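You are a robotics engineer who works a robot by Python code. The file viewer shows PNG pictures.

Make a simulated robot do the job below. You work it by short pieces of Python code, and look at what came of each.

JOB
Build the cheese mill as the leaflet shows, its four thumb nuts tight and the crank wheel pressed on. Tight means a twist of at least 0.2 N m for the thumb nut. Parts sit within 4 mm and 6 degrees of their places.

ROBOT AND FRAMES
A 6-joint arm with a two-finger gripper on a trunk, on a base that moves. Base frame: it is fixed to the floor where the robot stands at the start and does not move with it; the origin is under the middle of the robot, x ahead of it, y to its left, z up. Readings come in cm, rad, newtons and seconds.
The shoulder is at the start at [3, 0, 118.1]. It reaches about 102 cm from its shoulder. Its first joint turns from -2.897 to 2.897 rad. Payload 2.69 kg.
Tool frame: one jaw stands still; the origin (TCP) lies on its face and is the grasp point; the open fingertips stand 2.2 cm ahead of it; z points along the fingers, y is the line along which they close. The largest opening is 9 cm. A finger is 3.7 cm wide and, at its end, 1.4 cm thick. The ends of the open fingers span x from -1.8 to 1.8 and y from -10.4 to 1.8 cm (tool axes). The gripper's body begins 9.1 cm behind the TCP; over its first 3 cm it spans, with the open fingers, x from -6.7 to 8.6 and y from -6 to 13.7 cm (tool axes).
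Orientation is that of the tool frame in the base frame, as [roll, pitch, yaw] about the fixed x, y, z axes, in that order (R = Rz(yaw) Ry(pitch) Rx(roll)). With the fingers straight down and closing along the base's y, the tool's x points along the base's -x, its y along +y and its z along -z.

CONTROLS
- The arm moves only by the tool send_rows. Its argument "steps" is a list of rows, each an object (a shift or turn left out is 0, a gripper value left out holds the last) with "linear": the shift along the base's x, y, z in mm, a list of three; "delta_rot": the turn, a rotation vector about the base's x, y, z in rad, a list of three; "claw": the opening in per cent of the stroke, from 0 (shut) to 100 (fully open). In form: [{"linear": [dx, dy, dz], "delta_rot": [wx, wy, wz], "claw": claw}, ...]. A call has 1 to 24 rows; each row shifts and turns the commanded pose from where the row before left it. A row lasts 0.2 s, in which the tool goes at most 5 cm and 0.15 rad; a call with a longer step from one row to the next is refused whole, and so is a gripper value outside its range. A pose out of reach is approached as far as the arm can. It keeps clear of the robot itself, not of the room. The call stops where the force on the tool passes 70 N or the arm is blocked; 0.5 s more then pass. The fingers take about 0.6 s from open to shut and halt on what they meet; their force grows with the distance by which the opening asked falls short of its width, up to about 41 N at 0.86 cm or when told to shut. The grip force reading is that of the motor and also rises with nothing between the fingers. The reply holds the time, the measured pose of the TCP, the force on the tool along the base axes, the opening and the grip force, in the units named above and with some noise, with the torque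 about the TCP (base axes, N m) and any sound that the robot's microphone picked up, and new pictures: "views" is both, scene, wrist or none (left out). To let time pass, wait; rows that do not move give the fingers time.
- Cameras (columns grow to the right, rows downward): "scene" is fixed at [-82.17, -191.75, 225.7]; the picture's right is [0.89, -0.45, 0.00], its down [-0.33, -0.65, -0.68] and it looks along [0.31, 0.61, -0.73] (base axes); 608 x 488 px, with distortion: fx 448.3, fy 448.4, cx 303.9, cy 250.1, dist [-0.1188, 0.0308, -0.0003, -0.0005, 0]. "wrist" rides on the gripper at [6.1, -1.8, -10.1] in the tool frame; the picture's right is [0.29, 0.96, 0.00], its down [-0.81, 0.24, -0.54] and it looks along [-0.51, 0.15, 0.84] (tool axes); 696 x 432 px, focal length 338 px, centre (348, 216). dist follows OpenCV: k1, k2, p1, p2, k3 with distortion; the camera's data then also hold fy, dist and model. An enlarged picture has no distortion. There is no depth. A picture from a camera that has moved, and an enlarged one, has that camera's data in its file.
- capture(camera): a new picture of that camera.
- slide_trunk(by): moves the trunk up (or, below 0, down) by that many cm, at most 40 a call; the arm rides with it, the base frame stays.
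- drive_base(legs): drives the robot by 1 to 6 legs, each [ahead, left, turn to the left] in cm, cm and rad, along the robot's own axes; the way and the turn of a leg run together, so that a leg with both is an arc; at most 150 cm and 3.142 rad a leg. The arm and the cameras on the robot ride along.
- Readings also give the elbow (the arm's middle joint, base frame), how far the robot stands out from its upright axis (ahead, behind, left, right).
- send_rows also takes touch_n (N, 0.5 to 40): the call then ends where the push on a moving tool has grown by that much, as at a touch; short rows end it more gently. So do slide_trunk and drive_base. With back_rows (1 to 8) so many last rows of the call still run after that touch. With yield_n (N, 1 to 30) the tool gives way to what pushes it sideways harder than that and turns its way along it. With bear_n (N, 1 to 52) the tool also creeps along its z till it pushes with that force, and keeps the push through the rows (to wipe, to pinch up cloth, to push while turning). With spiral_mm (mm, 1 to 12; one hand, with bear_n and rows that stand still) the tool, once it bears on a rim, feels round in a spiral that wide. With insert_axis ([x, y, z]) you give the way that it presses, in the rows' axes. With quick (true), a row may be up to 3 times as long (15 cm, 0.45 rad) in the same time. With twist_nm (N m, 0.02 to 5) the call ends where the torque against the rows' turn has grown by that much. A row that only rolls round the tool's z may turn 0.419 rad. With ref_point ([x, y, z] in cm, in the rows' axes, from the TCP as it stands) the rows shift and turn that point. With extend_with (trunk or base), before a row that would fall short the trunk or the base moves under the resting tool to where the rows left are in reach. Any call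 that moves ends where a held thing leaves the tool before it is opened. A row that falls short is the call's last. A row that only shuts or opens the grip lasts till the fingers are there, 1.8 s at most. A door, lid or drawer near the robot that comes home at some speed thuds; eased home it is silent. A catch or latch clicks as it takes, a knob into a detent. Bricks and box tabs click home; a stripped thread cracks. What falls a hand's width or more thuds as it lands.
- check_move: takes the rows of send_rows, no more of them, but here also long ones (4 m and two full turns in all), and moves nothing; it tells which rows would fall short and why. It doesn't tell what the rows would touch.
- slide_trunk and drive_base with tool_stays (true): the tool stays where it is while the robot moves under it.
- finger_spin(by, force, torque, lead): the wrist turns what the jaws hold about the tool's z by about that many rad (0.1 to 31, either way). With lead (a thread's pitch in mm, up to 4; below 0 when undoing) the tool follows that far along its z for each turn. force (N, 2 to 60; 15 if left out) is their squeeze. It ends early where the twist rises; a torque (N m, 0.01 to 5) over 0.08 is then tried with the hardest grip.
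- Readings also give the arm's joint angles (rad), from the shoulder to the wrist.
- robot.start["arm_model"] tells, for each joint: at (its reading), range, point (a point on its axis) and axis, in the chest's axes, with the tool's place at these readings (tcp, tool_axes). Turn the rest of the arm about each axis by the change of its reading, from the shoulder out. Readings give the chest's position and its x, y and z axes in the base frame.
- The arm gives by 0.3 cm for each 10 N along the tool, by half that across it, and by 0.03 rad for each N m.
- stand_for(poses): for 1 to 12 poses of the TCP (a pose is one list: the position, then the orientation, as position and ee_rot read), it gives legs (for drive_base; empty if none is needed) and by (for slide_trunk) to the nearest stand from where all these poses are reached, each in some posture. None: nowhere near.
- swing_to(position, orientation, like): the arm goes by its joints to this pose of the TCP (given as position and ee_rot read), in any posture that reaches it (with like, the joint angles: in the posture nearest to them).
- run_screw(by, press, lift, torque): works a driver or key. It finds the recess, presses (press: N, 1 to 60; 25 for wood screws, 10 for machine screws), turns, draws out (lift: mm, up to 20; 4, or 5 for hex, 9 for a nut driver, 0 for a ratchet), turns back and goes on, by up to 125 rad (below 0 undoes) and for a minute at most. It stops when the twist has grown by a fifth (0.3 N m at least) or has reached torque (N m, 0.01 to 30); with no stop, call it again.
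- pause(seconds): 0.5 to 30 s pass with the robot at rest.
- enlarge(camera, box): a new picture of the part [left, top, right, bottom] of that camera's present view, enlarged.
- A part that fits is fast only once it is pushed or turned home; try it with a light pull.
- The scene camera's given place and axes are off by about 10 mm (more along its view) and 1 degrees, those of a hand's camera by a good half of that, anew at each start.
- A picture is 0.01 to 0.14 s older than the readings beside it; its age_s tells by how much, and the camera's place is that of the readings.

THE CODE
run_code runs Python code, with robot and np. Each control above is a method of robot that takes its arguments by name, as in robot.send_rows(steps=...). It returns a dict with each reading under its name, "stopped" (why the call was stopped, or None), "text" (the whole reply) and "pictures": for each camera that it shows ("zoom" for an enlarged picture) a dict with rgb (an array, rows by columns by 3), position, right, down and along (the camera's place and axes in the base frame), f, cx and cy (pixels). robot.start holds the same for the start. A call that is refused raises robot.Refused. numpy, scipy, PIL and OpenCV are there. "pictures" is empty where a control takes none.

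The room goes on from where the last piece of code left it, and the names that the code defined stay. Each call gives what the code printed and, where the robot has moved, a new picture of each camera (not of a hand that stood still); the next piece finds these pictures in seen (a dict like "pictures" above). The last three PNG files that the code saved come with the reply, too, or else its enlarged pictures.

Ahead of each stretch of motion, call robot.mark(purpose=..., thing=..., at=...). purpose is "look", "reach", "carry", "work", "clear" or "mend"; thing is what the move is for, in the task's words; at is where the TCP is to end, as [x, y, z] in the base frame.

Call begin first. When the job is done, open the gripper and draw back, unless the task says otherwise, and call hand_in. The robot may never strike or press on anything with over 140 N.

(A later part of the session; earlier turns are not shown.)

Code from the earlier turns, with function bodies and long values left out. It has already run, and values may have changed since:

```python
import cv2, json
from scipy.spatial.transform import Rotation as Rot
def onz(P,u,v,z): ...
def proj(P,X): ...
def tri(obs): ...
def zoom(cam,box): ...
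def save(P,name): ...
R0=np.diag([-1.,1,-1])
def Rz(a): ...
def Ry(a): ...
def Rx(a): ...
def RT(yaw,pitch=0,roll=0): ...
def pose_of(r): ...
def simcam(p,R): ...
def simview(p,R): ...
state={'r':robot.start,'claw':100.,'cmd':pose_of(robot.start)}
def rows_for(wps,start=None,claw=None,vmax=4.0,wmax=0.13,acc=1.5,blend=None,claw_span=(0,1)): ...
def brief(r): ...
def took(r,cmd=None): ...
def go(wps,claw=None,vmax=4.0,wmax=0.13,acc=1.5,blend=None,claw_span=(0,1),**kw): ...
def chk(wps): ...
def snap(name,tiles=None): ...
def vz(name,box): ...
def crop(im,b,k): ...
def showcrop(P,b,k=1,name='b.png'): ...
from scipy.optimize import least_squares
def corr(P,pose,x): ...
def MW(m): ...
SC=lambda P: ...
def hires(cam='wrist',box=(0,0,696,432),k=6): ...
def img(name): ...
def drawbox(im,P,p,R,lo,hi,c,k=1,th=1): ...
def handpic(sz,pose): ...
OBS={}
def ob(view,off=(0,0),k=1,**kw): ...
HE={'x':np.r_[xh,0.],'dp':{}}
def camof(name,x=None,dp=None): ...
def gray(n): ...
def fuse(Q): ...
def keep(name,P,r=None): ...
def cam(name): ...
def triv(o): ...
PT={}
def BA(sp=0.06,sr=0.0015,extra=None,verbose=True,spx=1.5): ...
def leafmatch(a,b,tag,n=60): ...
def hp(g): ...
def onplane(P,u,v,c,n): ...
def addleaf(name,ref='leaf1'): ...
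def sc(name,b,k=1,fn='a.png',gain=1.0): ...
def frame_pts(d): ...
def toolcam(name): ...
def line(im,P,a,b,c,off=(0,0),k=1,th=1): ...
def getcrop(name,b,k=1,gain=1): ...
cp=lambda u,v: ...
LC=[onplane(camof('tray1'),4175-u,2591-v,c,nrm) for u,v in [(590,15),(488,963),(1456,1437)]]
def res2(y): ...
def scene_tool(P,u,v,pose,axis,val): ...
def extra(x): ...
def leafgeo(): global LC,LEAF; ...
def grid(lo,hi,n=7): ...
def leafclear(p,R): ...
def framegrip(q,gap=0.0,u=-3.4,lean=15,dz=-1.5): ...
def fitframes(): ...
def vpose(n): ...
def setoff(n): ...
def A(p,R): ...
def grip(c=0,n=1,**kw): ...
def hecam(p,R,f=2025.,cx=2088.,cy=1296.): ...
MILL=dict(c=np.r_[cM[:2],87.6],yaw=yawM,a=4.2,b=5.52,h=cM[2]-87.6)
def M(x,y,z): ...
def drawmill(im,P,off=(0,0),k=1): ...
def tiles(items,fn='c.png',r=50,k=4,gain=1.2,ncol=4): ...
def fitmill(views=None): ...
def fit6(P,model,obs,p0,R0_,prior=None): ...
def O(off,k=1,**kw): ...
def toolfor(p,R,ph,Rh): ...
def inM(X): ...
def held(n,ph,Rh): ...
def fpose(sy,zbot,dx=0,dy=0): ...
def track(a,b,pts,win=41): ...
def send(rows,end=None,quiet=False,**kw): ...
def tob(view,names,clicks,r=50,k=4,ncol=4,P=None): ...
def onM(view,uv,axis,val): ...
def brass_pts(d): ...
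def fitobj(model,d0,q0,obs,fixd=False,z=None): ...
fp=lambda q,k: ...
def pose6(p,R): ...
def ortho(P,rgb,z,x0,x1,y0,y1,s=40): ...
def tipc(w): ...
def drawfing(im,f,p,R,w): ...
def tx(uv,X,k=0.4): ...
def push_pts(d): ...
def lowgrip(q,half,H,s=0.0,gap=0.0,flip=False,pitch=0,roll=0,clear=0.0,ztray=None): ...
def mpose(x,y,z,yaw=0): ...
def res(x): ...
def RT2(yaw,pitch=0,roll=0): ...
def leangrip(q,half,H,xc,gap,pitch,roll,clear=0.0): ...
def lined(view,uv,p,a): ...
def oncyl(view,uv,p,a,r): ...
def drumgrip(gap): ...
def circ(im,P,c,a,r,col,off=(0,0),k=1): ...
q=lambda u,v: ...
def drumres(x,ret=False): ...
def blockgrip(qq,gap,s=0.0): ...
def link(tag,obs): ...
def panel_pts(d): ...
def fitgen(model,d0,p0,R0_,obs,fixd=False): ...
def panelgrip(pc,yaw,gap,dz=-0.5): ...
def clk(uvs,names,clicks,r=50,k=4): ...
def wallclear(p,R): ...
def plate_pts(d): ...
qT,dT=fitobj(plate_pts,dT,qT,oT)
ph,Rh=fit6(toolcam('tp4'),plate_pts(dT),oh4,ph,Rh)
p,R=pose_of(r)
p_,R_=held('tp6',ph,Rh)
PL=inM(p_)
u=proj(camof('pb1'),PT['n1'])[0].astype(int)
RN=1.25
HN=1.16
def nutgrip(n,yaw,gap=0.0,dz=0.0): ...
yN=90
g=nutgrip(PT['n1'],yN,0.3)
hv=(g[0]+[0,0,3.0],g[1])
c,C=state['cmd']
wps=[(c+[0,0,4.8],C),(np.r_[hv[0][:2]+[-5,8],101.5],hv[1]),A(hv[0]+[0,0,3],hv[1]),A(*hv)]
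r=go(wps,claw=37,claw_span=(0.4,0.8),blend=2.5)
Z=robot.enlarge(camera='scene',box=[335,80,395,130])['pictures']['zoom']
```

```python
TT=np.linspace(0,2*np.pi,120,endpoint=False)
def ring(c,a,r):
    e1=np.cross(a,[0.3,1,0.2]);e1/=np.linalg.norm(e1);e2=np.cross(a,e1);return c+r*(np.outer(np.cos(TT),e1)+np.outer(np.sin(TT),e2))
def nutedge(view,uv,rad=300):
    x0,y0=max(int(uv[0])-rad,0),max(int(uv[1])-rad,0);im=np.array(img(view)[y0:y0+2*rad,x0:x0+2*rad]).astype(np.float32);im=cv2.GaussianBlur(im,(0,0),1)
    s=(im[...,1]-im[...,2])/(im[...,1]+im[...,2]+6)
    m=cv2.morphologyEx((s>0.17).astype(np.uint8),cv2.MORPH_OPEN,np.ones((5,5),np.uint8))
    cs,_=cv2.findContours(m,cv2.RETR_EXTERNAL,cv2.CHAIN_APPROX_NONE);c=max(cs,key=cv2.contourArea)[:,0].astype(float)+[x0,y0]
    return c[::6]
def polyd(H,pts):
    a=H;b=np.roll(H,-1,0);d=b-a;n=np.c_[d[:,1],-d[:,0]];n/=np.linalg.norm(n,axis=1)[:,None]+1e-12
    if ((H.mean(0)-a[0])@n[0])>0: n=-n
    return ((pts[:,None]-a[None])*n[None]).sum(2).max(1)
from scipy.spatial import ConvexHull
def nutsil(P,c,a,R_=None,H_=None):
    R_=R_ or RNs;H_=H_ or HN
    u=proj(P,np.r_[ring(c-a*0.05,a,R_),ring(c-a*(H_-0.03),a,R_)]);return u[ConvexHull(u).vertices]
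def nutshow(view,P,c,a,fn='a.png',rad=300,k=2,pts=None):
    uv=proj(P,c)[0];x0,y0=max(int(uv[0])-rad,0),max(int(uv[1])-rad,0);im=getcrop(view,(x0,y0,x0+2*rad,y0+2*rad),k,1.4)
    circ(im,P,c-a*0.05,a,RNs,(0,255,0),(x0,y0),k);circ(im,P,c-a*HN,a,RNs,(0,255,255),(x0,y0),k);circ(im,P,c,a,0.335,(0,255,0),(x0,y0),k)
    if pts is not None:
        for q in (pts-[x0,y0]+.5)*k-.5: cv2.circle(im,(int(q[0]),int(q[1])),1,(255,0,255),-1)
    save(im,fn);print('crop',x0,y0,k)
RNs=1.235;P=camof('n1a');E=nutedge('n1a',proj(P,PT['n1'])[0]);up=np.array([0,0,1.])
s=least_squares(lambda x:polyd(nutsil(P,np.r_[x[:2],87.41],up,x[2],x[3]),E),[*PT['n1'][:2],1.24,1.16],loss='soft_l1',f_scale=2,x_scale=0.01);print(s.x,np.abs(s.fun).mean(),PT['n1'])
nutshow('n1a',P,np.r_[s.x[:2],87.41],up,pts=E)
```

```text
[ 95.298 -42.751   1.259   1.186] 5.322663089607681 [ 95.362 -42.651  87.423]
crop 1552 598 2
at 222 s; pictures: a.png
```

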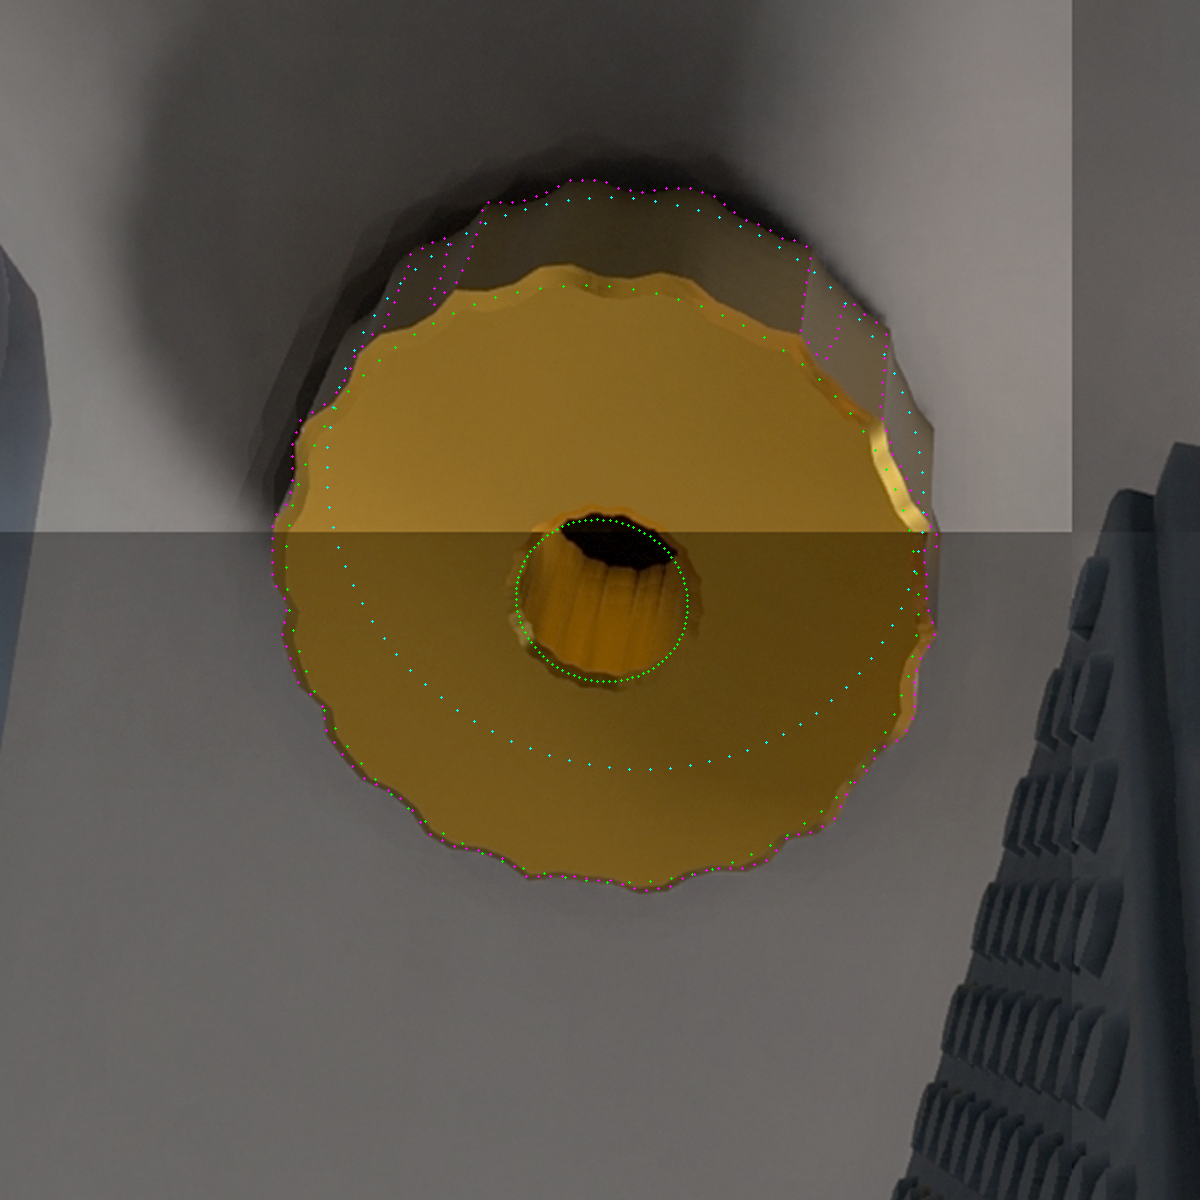

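```python
RNs=1.259;HN=1.186
ob('n1a',(1552,598),2,n1=(604,598));BA(extra=extra,verbose=False);print(HE['dp']['n1a'],PT['n1'],onz(camof('n1a'),*OBS['n1']['n1a'],87.43))
setoff('n1a')
g=nutgrip(onz(camof('n1a'),*OBS['n1']['n1a'],87.43),yN,0.15)
robot.mark(purpose='reach',thing='thumb nut',at=[float(a) for a in g[0]])
r=go([A(g[0]+[0,0,0.7],g[1])],vmax=1.2,acc=0.6)
r=go([A(g[0]+[0,0,-0.5],g[1])],vmax=0.25,acc=0.2,touch_n=3.0)
r=grip(0)
keep('n1b',hires('wrist',(232,72,464,288)));sc('n1b',(0,0,1392,1296),0.9,'a.png',1.4)
```

```text
[ 0.062  0.08   0.033  0.    -0.     0.   ] [ 95.358 -42.664  87.419] [ 95.356 -42.673  87.43 ]
cmd-actual [0.003 0.138 0.634] [-0.005 -0.003 -0.004]
t 223.4 pos [93.89, -42.76, 89.24] rot [-3.138, 0.002, -1.568] F [-0.1, 0.1, -0.7] T [-0.01, -0.01, 0.01] w 3.36 ff 0.0 STOP: None
t 225.0 pos [93.93, -42.74, 88.62] rot [-3.138, 0.0, -1.568] F [-0.2, 0.1, 2.3] T [-0.05, 0.03, 0.0] w 3.36 ff 0.0 STOP: stopped in row 5: the force on the tool changed by as much as was asked; the commanded pose now lies on the row's line, as far along as the tool got
t 225.5 pos [93.92, -42.75, 88.62] rot [-3.14, 0.0, -1.568] F [1.0, 1.2, 1.3] T [0.01, 0.0, -0.03] w 2.43 ff 40.8 STOP: None
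at 226 s; pictures: scene, wrist, a.png
```

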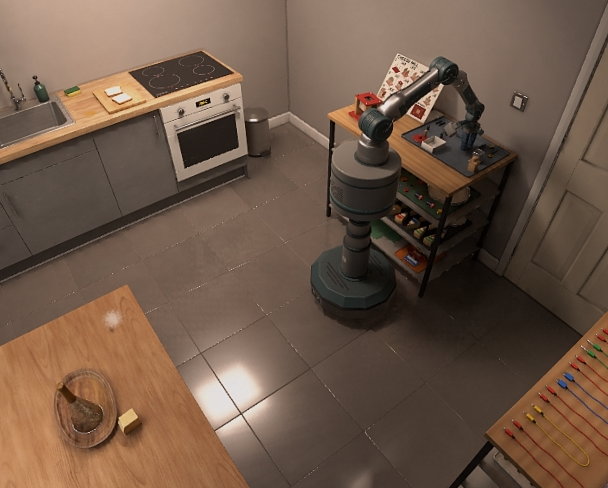

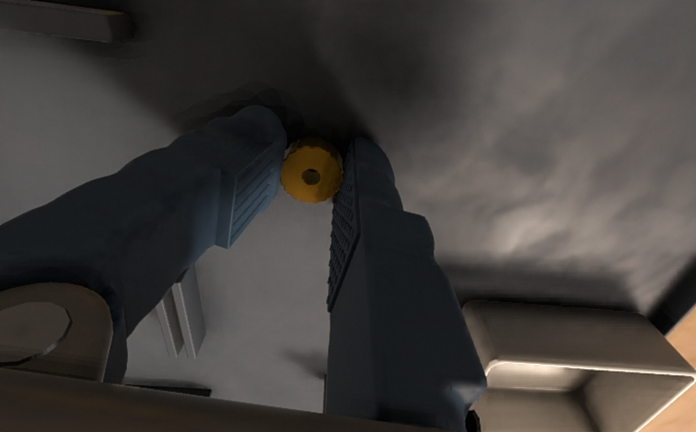

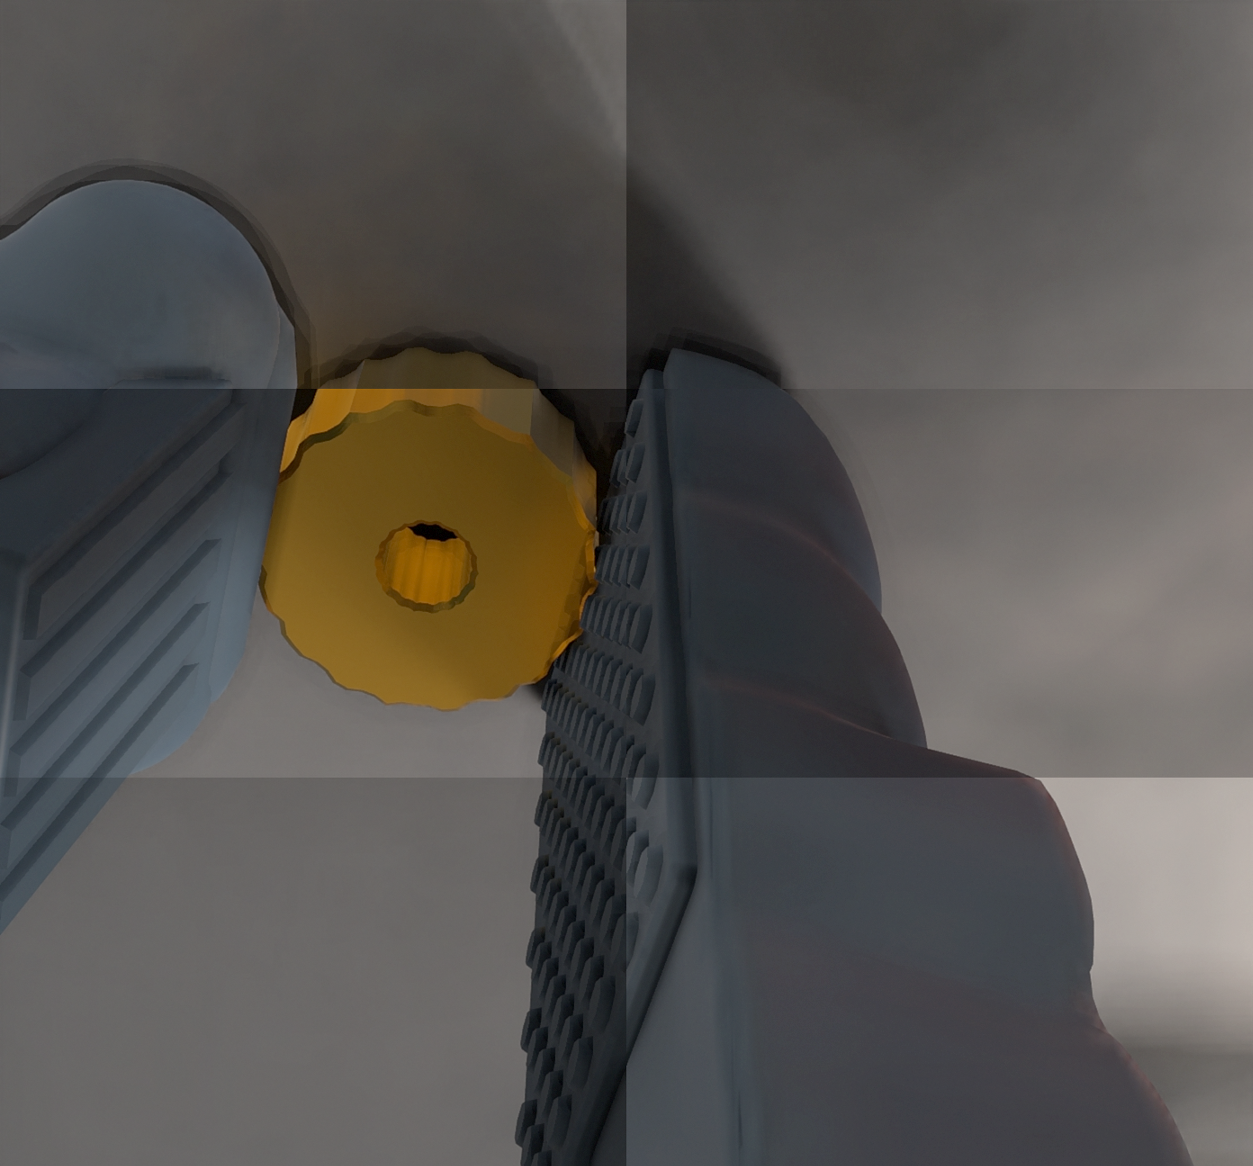

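```python
def nutinhand(view,uv,ztop=None):
    T=toolcam(view);E=nutedge(view,uv)
    X=onz(T,*uv,1.1);dn=np.array([0,0,-1.])
    s=least_squares(lambda x:polyd(nutsil(T,onz(T,*uv,x[0]),dn),E),[1.1],loss='cauchy',f_scale=3,x_scale=0.01)
    return onz(T,*uv,s.x[0]),E
uvn=np.array([426,566])/0.9
cn,E=nutinhand('n1b',uvn);print(cn,onz(toolcam('n1b'),*uvn,88.62-87.43))
nutshow('n1b',toolcam('n1b'),cn,np.array([0,0,-1.]),'b.png',pts=E,k=1.5)
ph=cn+[0,0,HN];Rh=R0.T.copy()
c,C=state['cmd'];state['off']=(np.array([0.0,0.08,0.5]),np.eye(3))
h=mpose(4.2,-5.5,13.7,180)
wps=[(c+[0,0,7],C),(np.r_[h[0][:2]+[5,-8],107],h[1]),(h[0]+[0,0,2.0],h[1]),h]
chk(wps)
robot.mark(purpose='carry',thing='thumb nut',at=[float(a) for a in h[0]-[0,0,0.9]])
r=go(wps,blend=3.5,acc=1.2)
keep('n1c',hires('wrist'));sc('n1c',(0,0,4176,2592),0.38,'a.png',1.2)
```

```text
[ 0.06  -1.188  0.964] [-0.053 -1.182  1.19 ]
crop 173 328 1.5
every row is in reach
t 230.1 pos [66.2, 2.53, 103.35] rot [3.135, 0.005, -0.071] F [0.1, 0.2, 0.1] T [0.01, -0.01, 0.04] w 2.43 ff 40.7 STOP: None
at 230 s; pictures: scene, wrist, b.png, a.png
```

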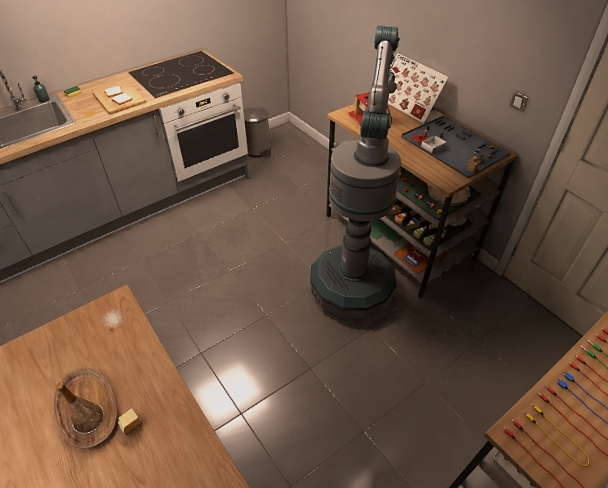

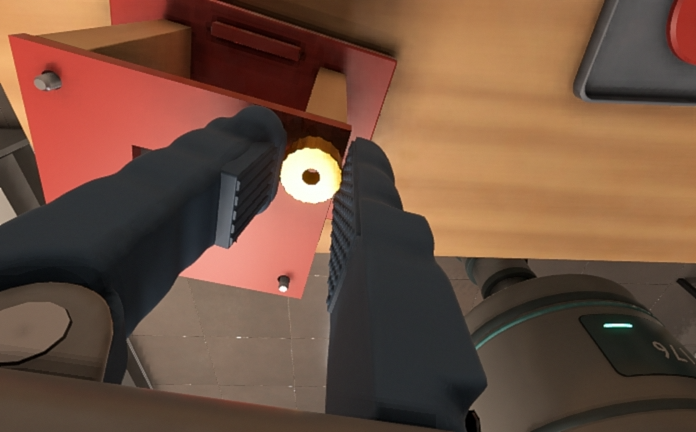

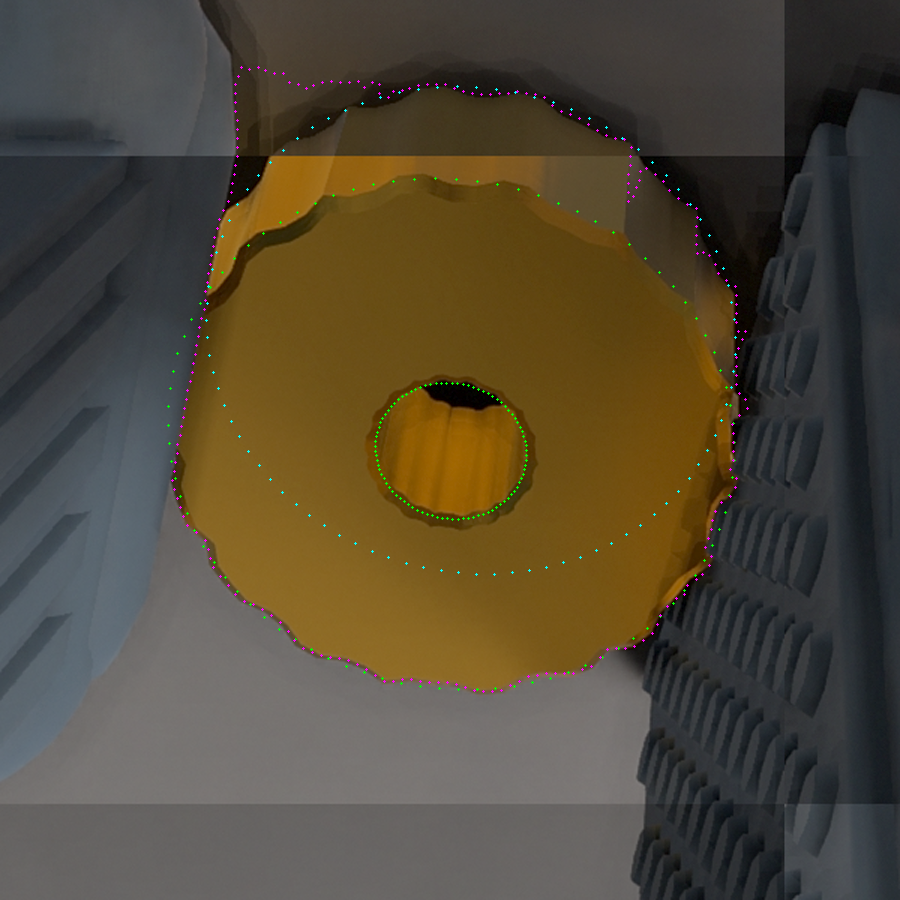

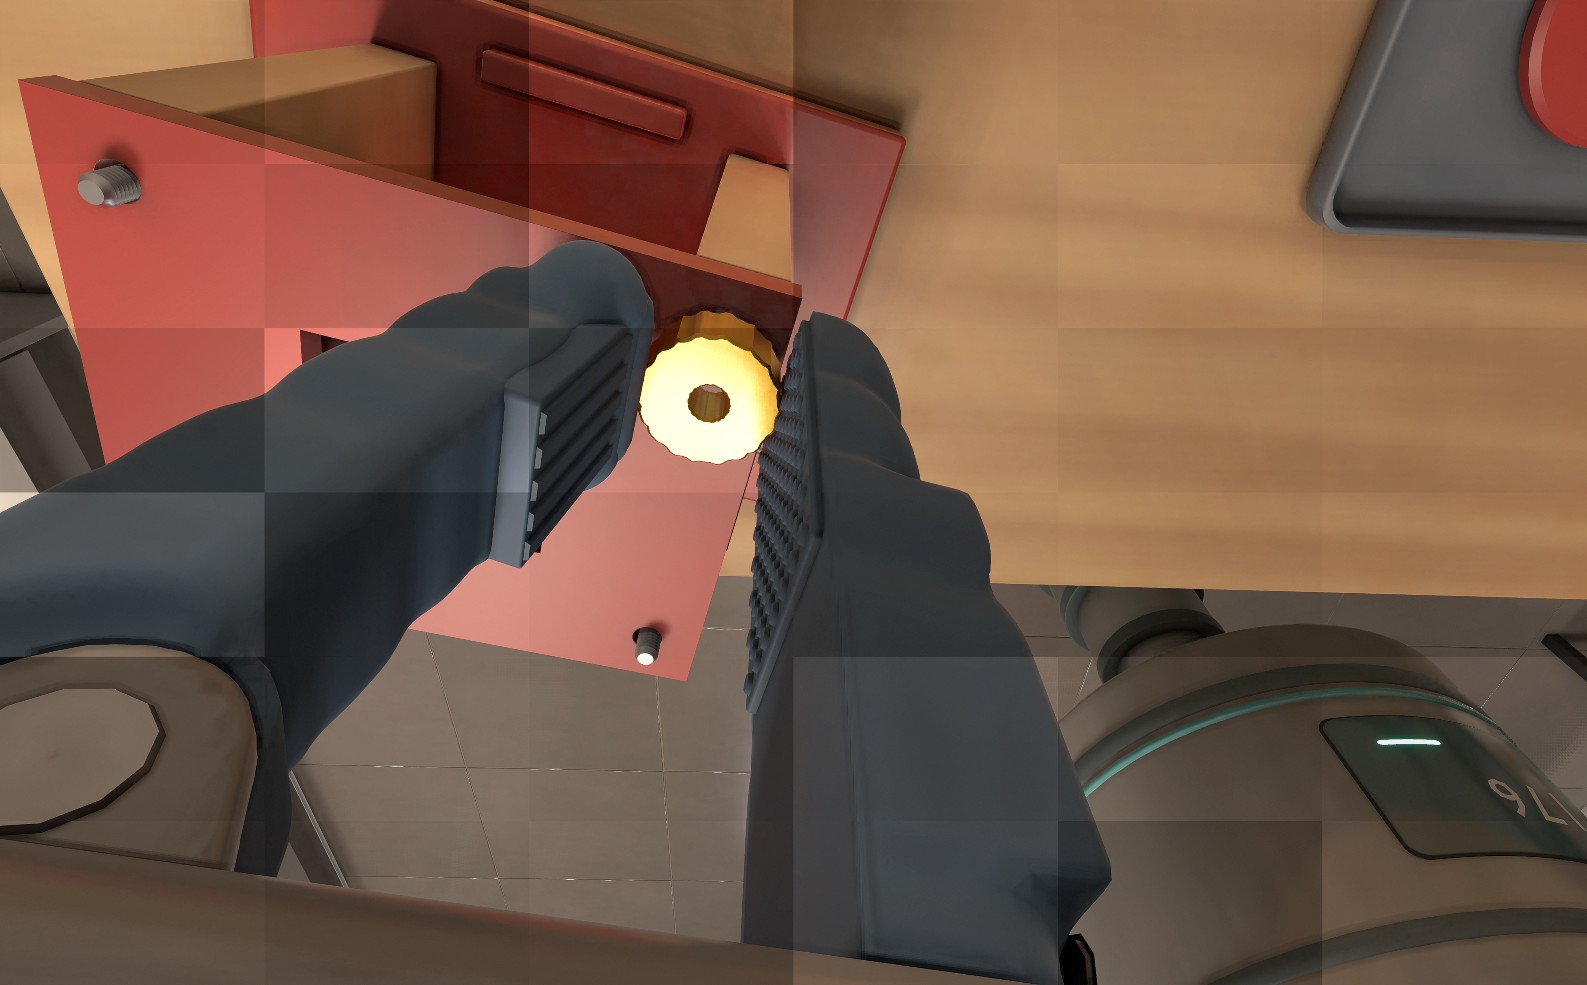

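```python
def plM(n): return M(PL[0],PL[1],11.40)+Rz(MILL['yaw']+90)@plate_pts(dT)[n]
def rodtiles(view,extra_=()):
    P=camof(view);items=[(n,PT[n]) for n in ('tBL','tFR','tFL','tBR')]+[(n,PT.get('TM'+n,plM(n))) for n in ('c1','c2','c3','c4')]
    uv=[proj(P,X)[0] for n,X in items];ok=[i for i,u in enumerate(uv) if 0<u[0]<img(view).shape[1] and 0<u[1]<img(view).shape[0]]
    nm=[items[i][0] for i in ok];uv=[uv[i] for i in ok]
    for n,u in extra_: nm.append(n);uv.append(np.array(u,float))
    tiles([(view,u) for u in uv],r=66,k=3,gain=1.3);print(nm);return uv,nm
uvs,nm=rodtiles('n1c',[('nut',uvn+[1392,432])])
```

```text
['tBL', 'tFR', 'tFL', 'tBR', 'c1', 'c2', 'c3', 'c4', 'nut']
at 230 s; pictures: c.png
```

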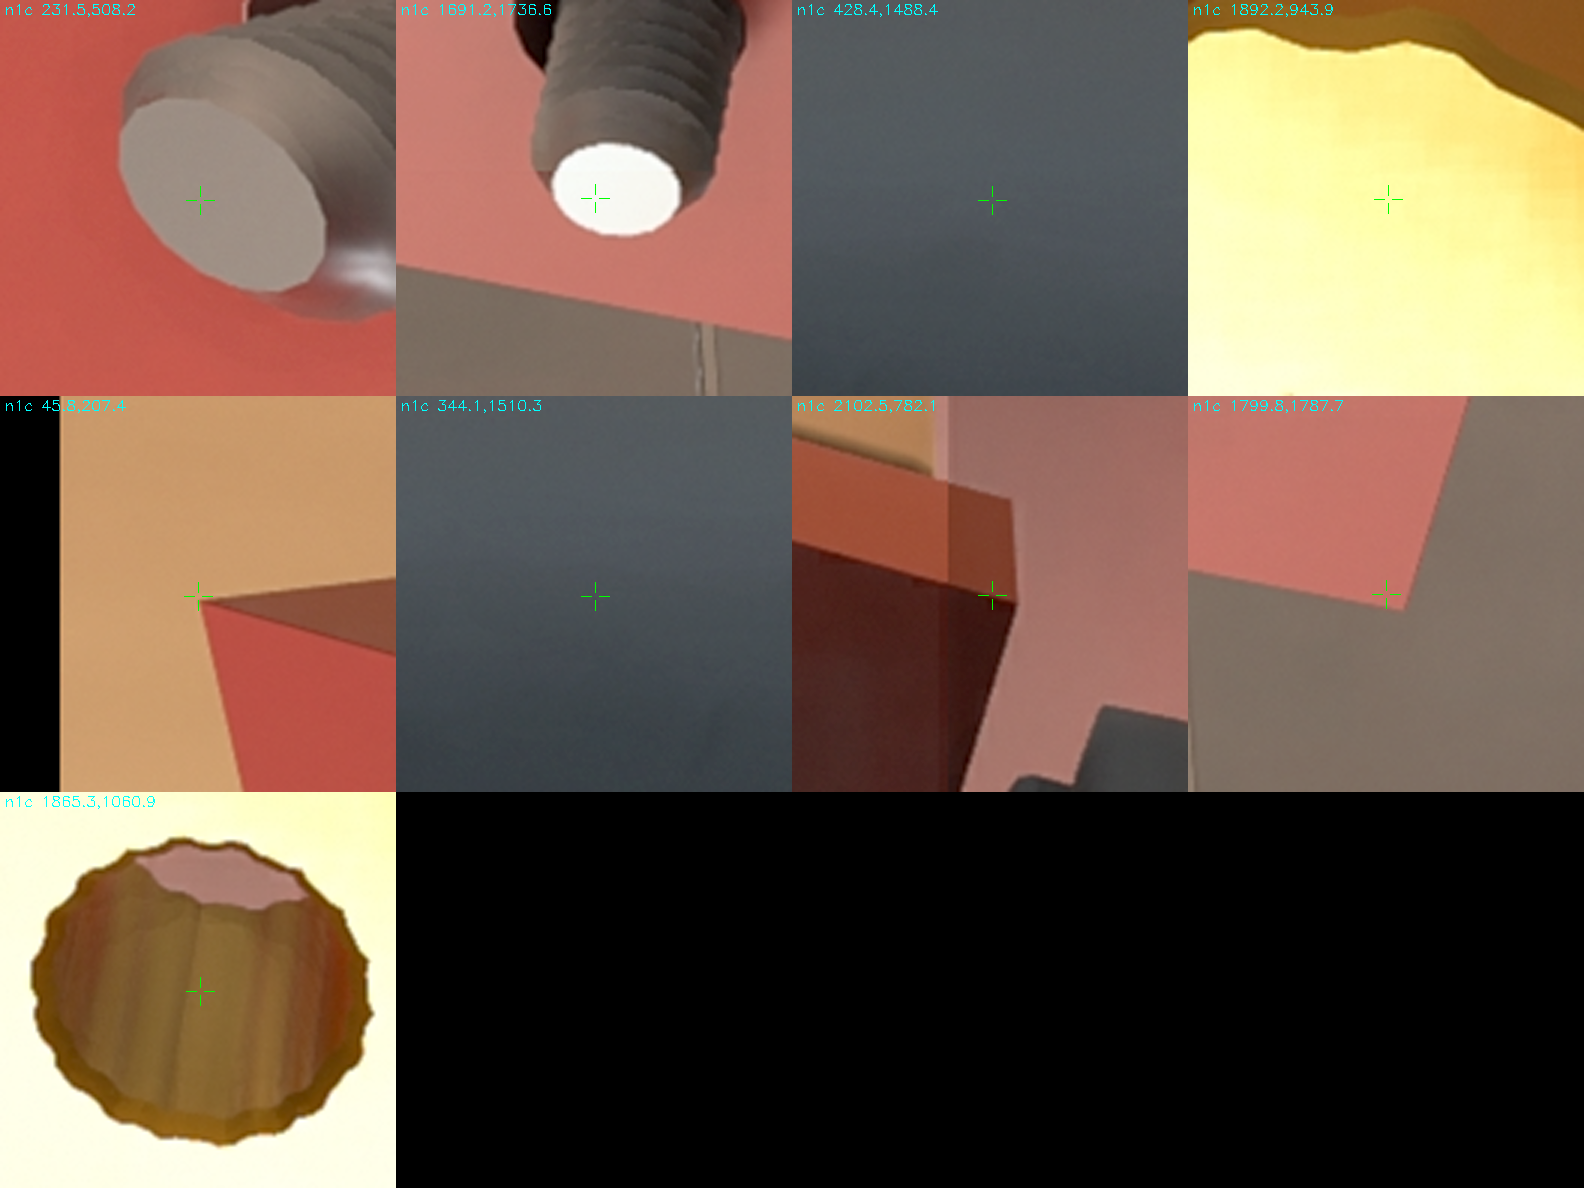

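```python
o=clk(uvs,nm,[(223,194),(616,189),None,None,(199,601),None,(1018,603),(1403,610),(201,991)],r=66,k=3)
for n in ('tBL','tFR'): OBS[n]['n1c']=tuple(o[n])
for n in ('c1','c3','c4'): OBS.setdefault('TM'+n,{})['n1c']=tuple(o[n])
BA(extra=extra,verbose=False);print(HE['dp']['n1c'])
for n in ('c1','c3','c4'): print(n,onM('n1c',o[n],2,12.16))
cn=onz(toolcam('n1c'),*o['nut'],1.02);ph=cn+[0,0,HN];print(ph)
p_,R_=held('n1c',ph,Rh);print(inM(p_),Rot.from_matrix(Rz(MILL['yaw']+180).T@R_).as_rotvec(degrees=True))
setoff('n1c')
x,y=4.2,-5.495
r=go([mpose(x,y,13.25,180),mpose(x,y,12.25,180)],vmax=0.2,acc=0.15,blend=0.05,touch_n=3.5)
p,R=pose_of(r);print(inM(p+R@ph))
keep('n1d',hires('wrist'));uvs,nm=rodtiles('n1d',[('nut',uvn+[1392,432])])
```

```text
[-0.024  0.041  0.009 -0.     0.    -0.001]
c1 [ 5.515  6.894 12.16 ]
c3 [ 5.514 -6.754 12.16 ]
c4 [-5.553 -6.752 12.16 ]
[ 0.035 -1.19   2.206]
[ 4.024 -5.429 13.404] [ 0.307 -0.323  0.167]
cmd-actual [ 0.128 -0.011  0.734] [ 0.005 -0.006 -0.003]
t 231.9 pos [66.4, 2.49, 102.69] rot [-3.14, -0.007, -0.072] F [0.6, 3.5, -1.3] T [-0.15, 0.01, -0.01] w 2.43 ff 40.9 STOP: stopped in row 7: the force on the tool changed by as much as was asked; the commanded pose now lies on the row's line, as far along as the tool got
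[ 4.257 -5.555 12.788]
['tBL', 'tFR', 'tFL', 'tBR', 'c2', 'c3', 'c4', 'nut']
at 232 s; pictures: scene, wrist, c.png
```

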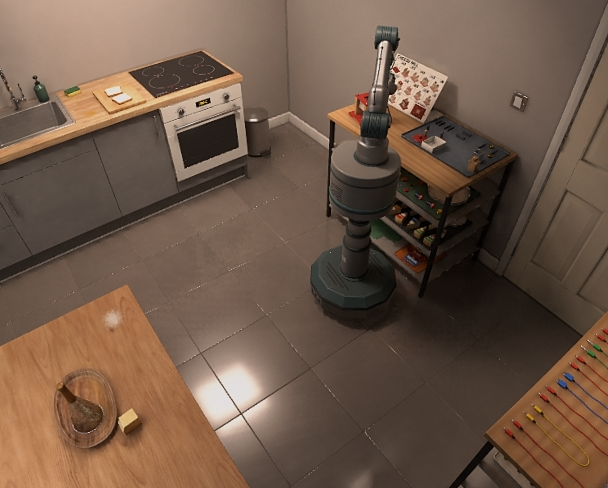

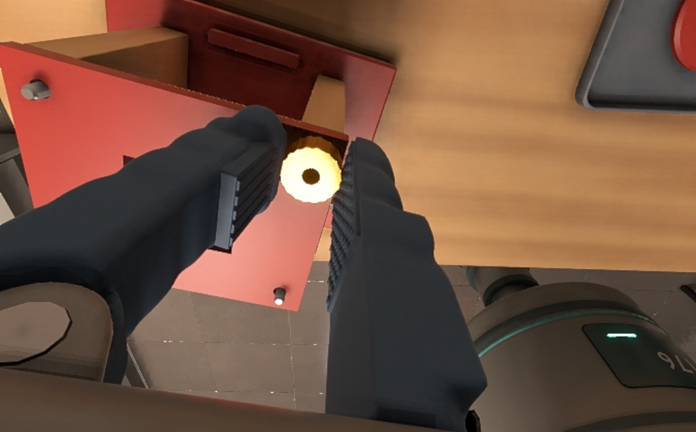

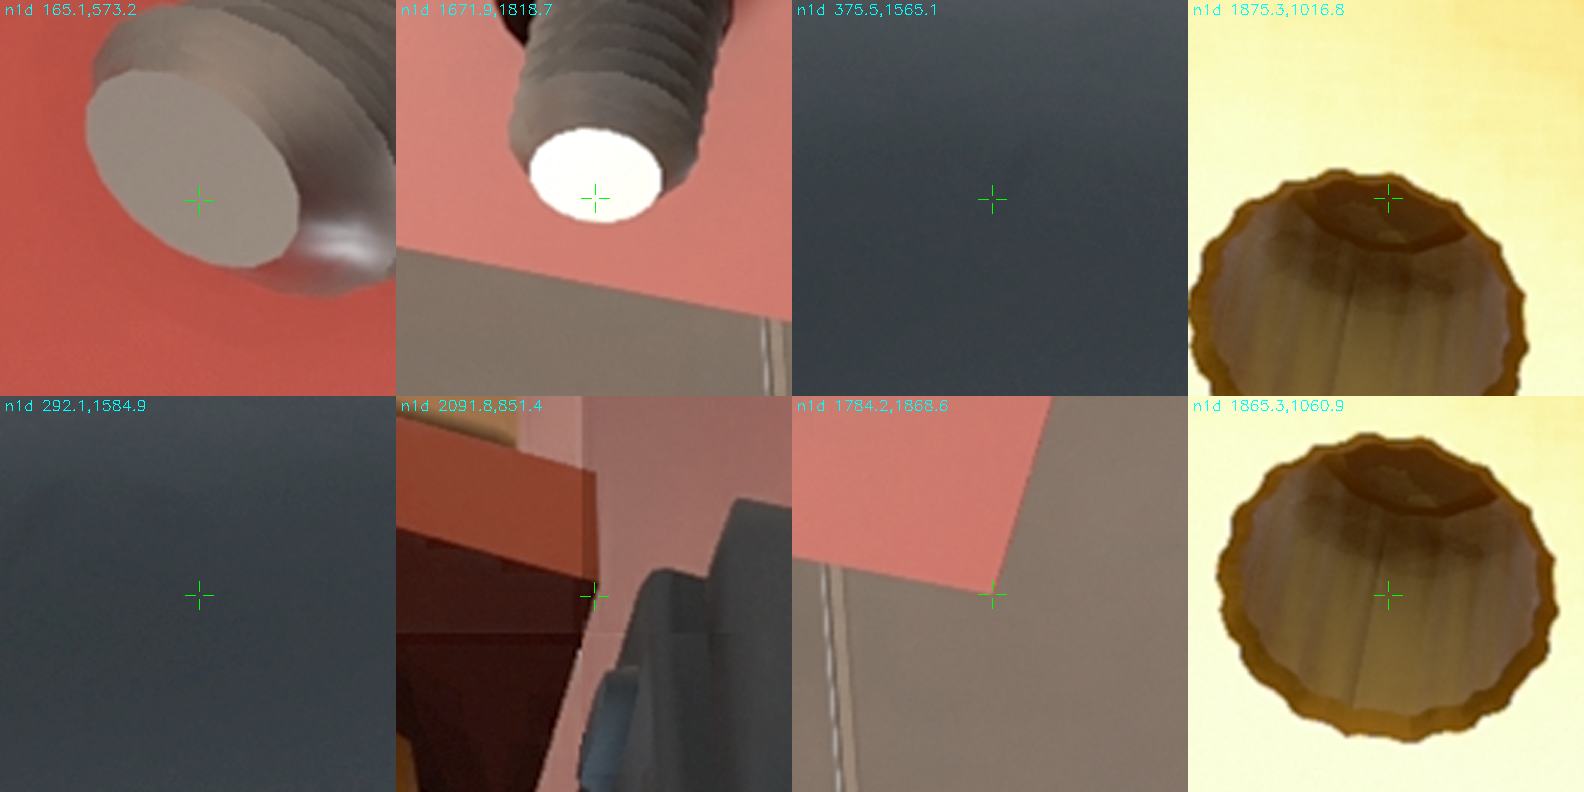

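```python
o=clk(uvs,nm,[(192,169),(596,175),None,None,None,(599,582),(993,594),(1388,588)],r=66,k=3)
for n in ('tBL','tFR'): OBS[n]['n1d']=tuple(o[n])
for n in ('c3','c4'): OBS['TM'+n]['n1d']=tuple(o[n])
BA(extra=extra,verbose=False);print(HE['dp']['n1d'])
p_,R_=held('n1d',ph,Rh);print(inM(p_),Rot.from_matrix(Rz(MILL['yaw']+180).T@R_).as_rotvec(degrees=True))
setoff('n1d');print(state['r']['text'])
save(np.zeros((8,8,3),np.uint8),'a.png')
```

```text
[-0.052 -0.012  0.025 -0.     0.    -0.   ]
[ 4.281 -5.501 12.727] [-0.143  0.34   0.184]
cmd-actual [0.057 0.005 0.795] [ 0.003  0.    -0.006]
time: 231.9
position: [66.4, 2.49, 102.69]
ee_rot: [-3.14, -0.007, -0.072]
force: [0.6, 3.5, -1.3]
ft_torque: [-0.15, 0.01, -0.01]
grip_width: 2.43
finger_force: 40.9
joint angles: [-0.892, 0.632, 0.0, 1.662, -0.005, 0.84, -2.169]
elbow: [46.7, -21.86, 148.53]
joints allow a turn about the tool's z of: [5.061, -0.698]
trunk travel left (down, up): [-25.0, 29.0]
robot x, y, heading: [26.57, -42.99, 0.003]
stands out: [48.5, 27.0, 51.6, 27.0]
chest position: [27.07, -42.72, 118.15]
chest axes: [[1.0, 0.0035, -0.0023], [-0.0035, 1.0, -0.0028], [0.0023, 0.0028, 1.0]]
stopped in row 7: the force on the tool changed by as much as was asked; the commanded pose now lies on the row's line, as far along as the tool got
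at 232 s; pictures: a.png
```

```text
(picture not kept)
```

```python
robot.mark(purpose='work',thing='thumb nut',at=[float(a) for a in pose_of(state['r'])[0]-[0,0,0.55]])
send([{'linear':[-0.3,0.4,-0.8]}])
r=robot.finger_spin(by=6.3,force=15,torque=0.3,lead=1.0);took(r);print(r['text'])
keep('n1e',hires('wrist'));sc('n1e',(0,0,4176,2592),0.38,'a.png',1.2)
```

```text
t 232.3 pos [66.4, 2.49, 102.69] rot [-3.141, -0.004, -0.073] F [-2.5, 0.4, 1.4] T [-0.1, 0.05, 0.05] w 2.43 ff 41.3 STOP: None
time: 274.7
position: [67.17, 3.46, 102.78]
ee_rot: [3.117, 0.005, 1.52]
force: [3.8, -5.9, 0.0]
ft_torque: [-0.02, -0.02, 0.07]
grip_width: 2.36
finger_force: 40.2
joint angles: [-0.902, 0.656, 0.0, 1.613, -0.033, 0.859, 2.545]
elbow: [46.86, -21.16, 147.65]
trunk travel left (down, up): [-25.0, 29.0]
robot x, y, heading: [26.58, -43.0, 0.003]
stands out: [55.2, 27.0, 55.3, 27.0]
chest position: [27.15, -42.93, 118.07]
chest axes: [[1.0, 0.0031, -0.0027], [-0.0031, 1.0, -0.0016], [0.0027, 0.0016, 1.0]]
fingers rolled: 5.149
strokes: 5
stopped: the arm has no room for the strokes
at 275 s; pictures: scene, wrist, a.png
```

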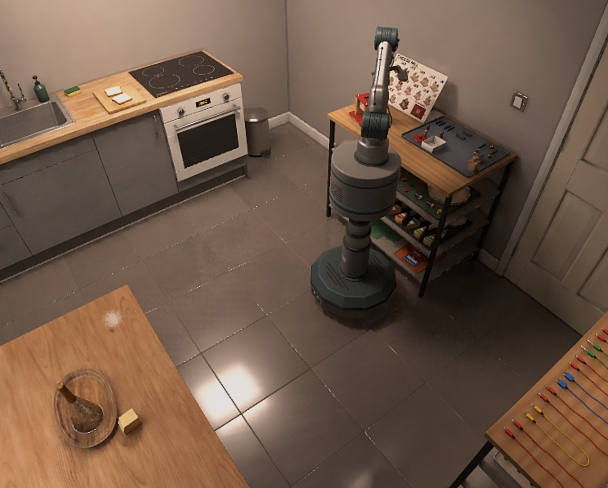

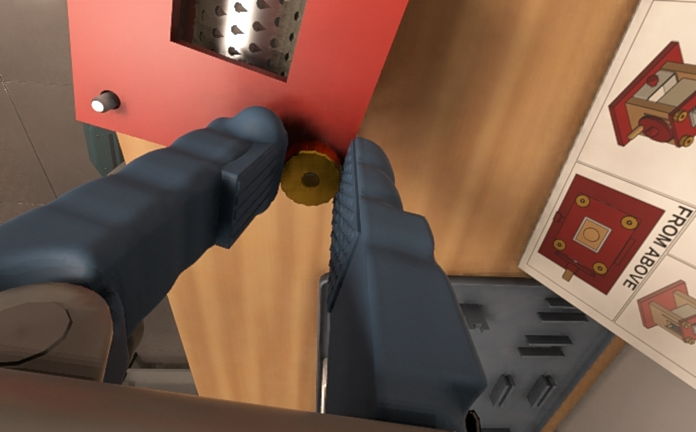

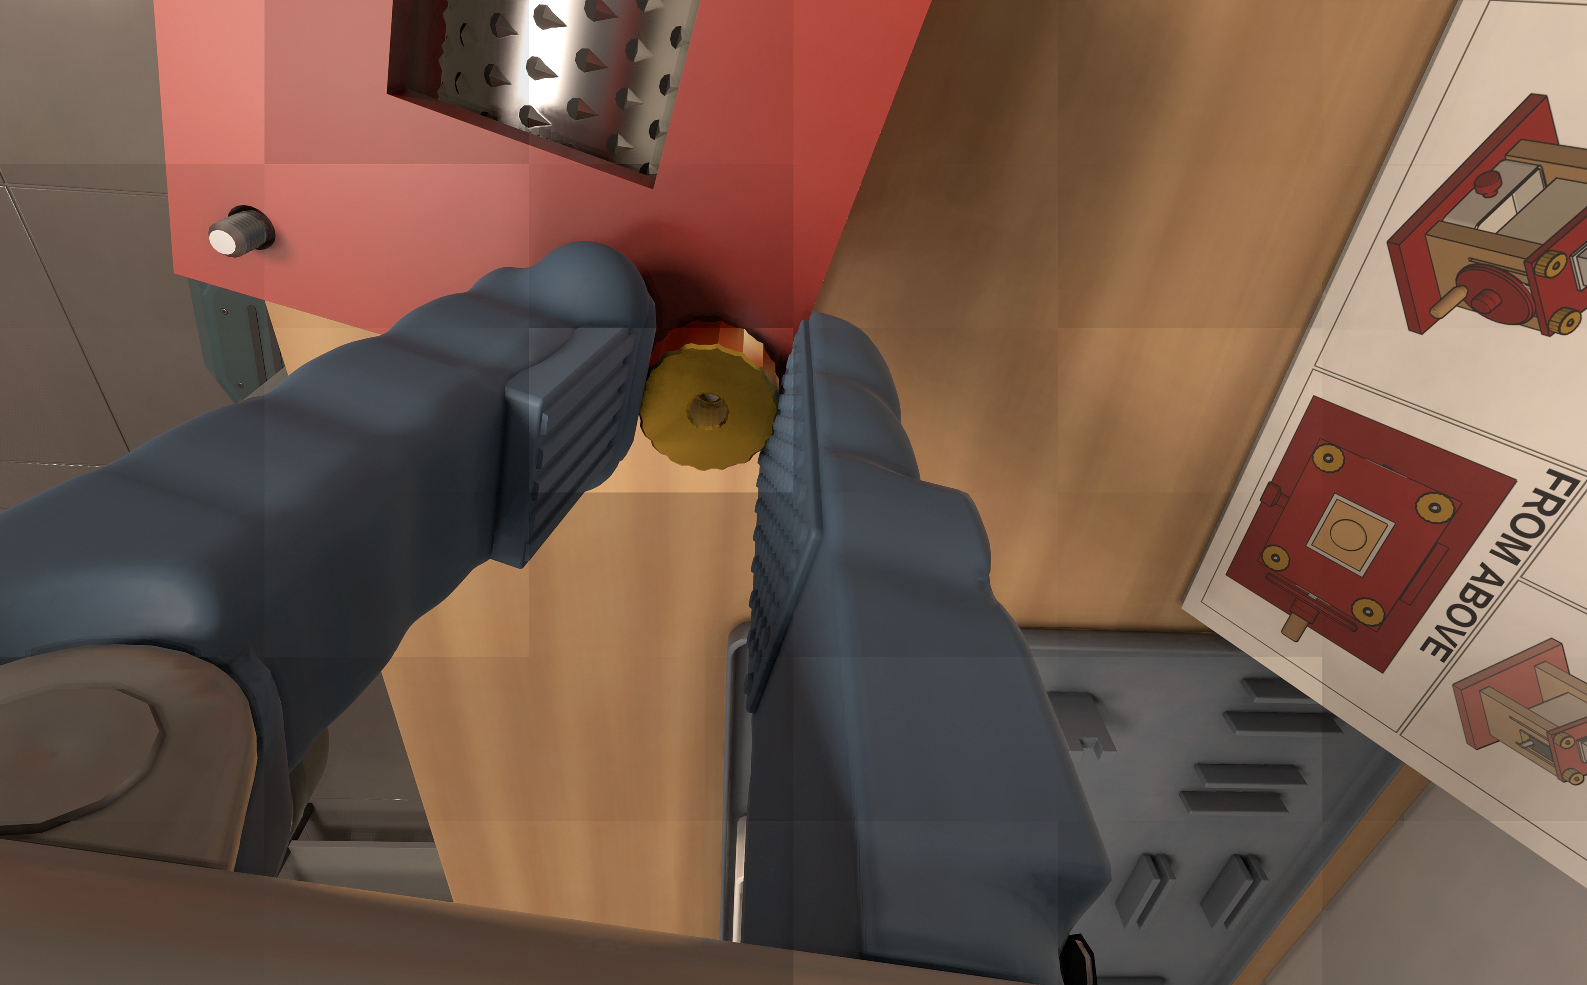

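```python
addleaf('n1e');BA(extra=extra,verbose=False);print(HE['dp'].get('n1e'))
P=camof('n1e')
for n,uv,z in (('tFR',(222.5,243),12.92),('c4',(174,273),12.16),('w',(387,93),12.16),('w',(654,189),12.16),('nut',(707.5,411),13.85)): print(n,onM('n1e',np.array(uv)/0.38,2,z))
sc('n1e',(1600,750,2150,1300),2,'a.png',1.3)
sc('n1e',(400,450,850,800),3,'b.png',1.0)
Z=robot.enlarge(camera='scene',box=[335,80,395,130])['pictures']['zoom'];save(Z,'c.png')
print({k:v for k,v in r.items() if k not in('pictures','text')})
```

```text
leaf pts 14
[ 0.008  0.029 -0.017  0.     0.     0.001]
tFR [-4.609 -5.645 12.92 ]
c4 [-5.9   -6.818 12.16 ]
w [-2.385 -2.702 12.16 ]
w [ 1.984 -2.881 12.16 ]
nut [ 3.792 -5.897 13.85 ]
{'stopped': 'the arm has no room for the strokes', 'time': 274.7, 'position': [67.17, 3.46, 102.78], 'ee_rot': [3.117, 0.005, 1.52], 'force': [3.8, -5.9, 0.0], 'ft_torque': [-0.02, -0.02, 0.07], 'grip_width': 2.36, 'finger_force': 40.2, 'joint angles': [-0.902, 0.656, 0.0, 1.613, -0.033, 0.859, 2.545], 'elbow': [46.86, -21.16, 147.65], 'trunk travel left (down, up)': [-25.0, 29.0], 'robot x, y, heading': [26.58, -43.0, 0.003], 'stands out': [55.2, 27.0, 55.3, 27.0], 'chest position': [27.15, -42.93, 118.07], 'chest axes': [[1.0, 0.0031, -0.0027], [-0.0031, 1.0, -0.0016], [0.0027, 0.0016, 1.0]], 'fingers rolled': 5.149, 'strokes': 5}
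at 275 s; pictures: a.png, b.png, c.png
```

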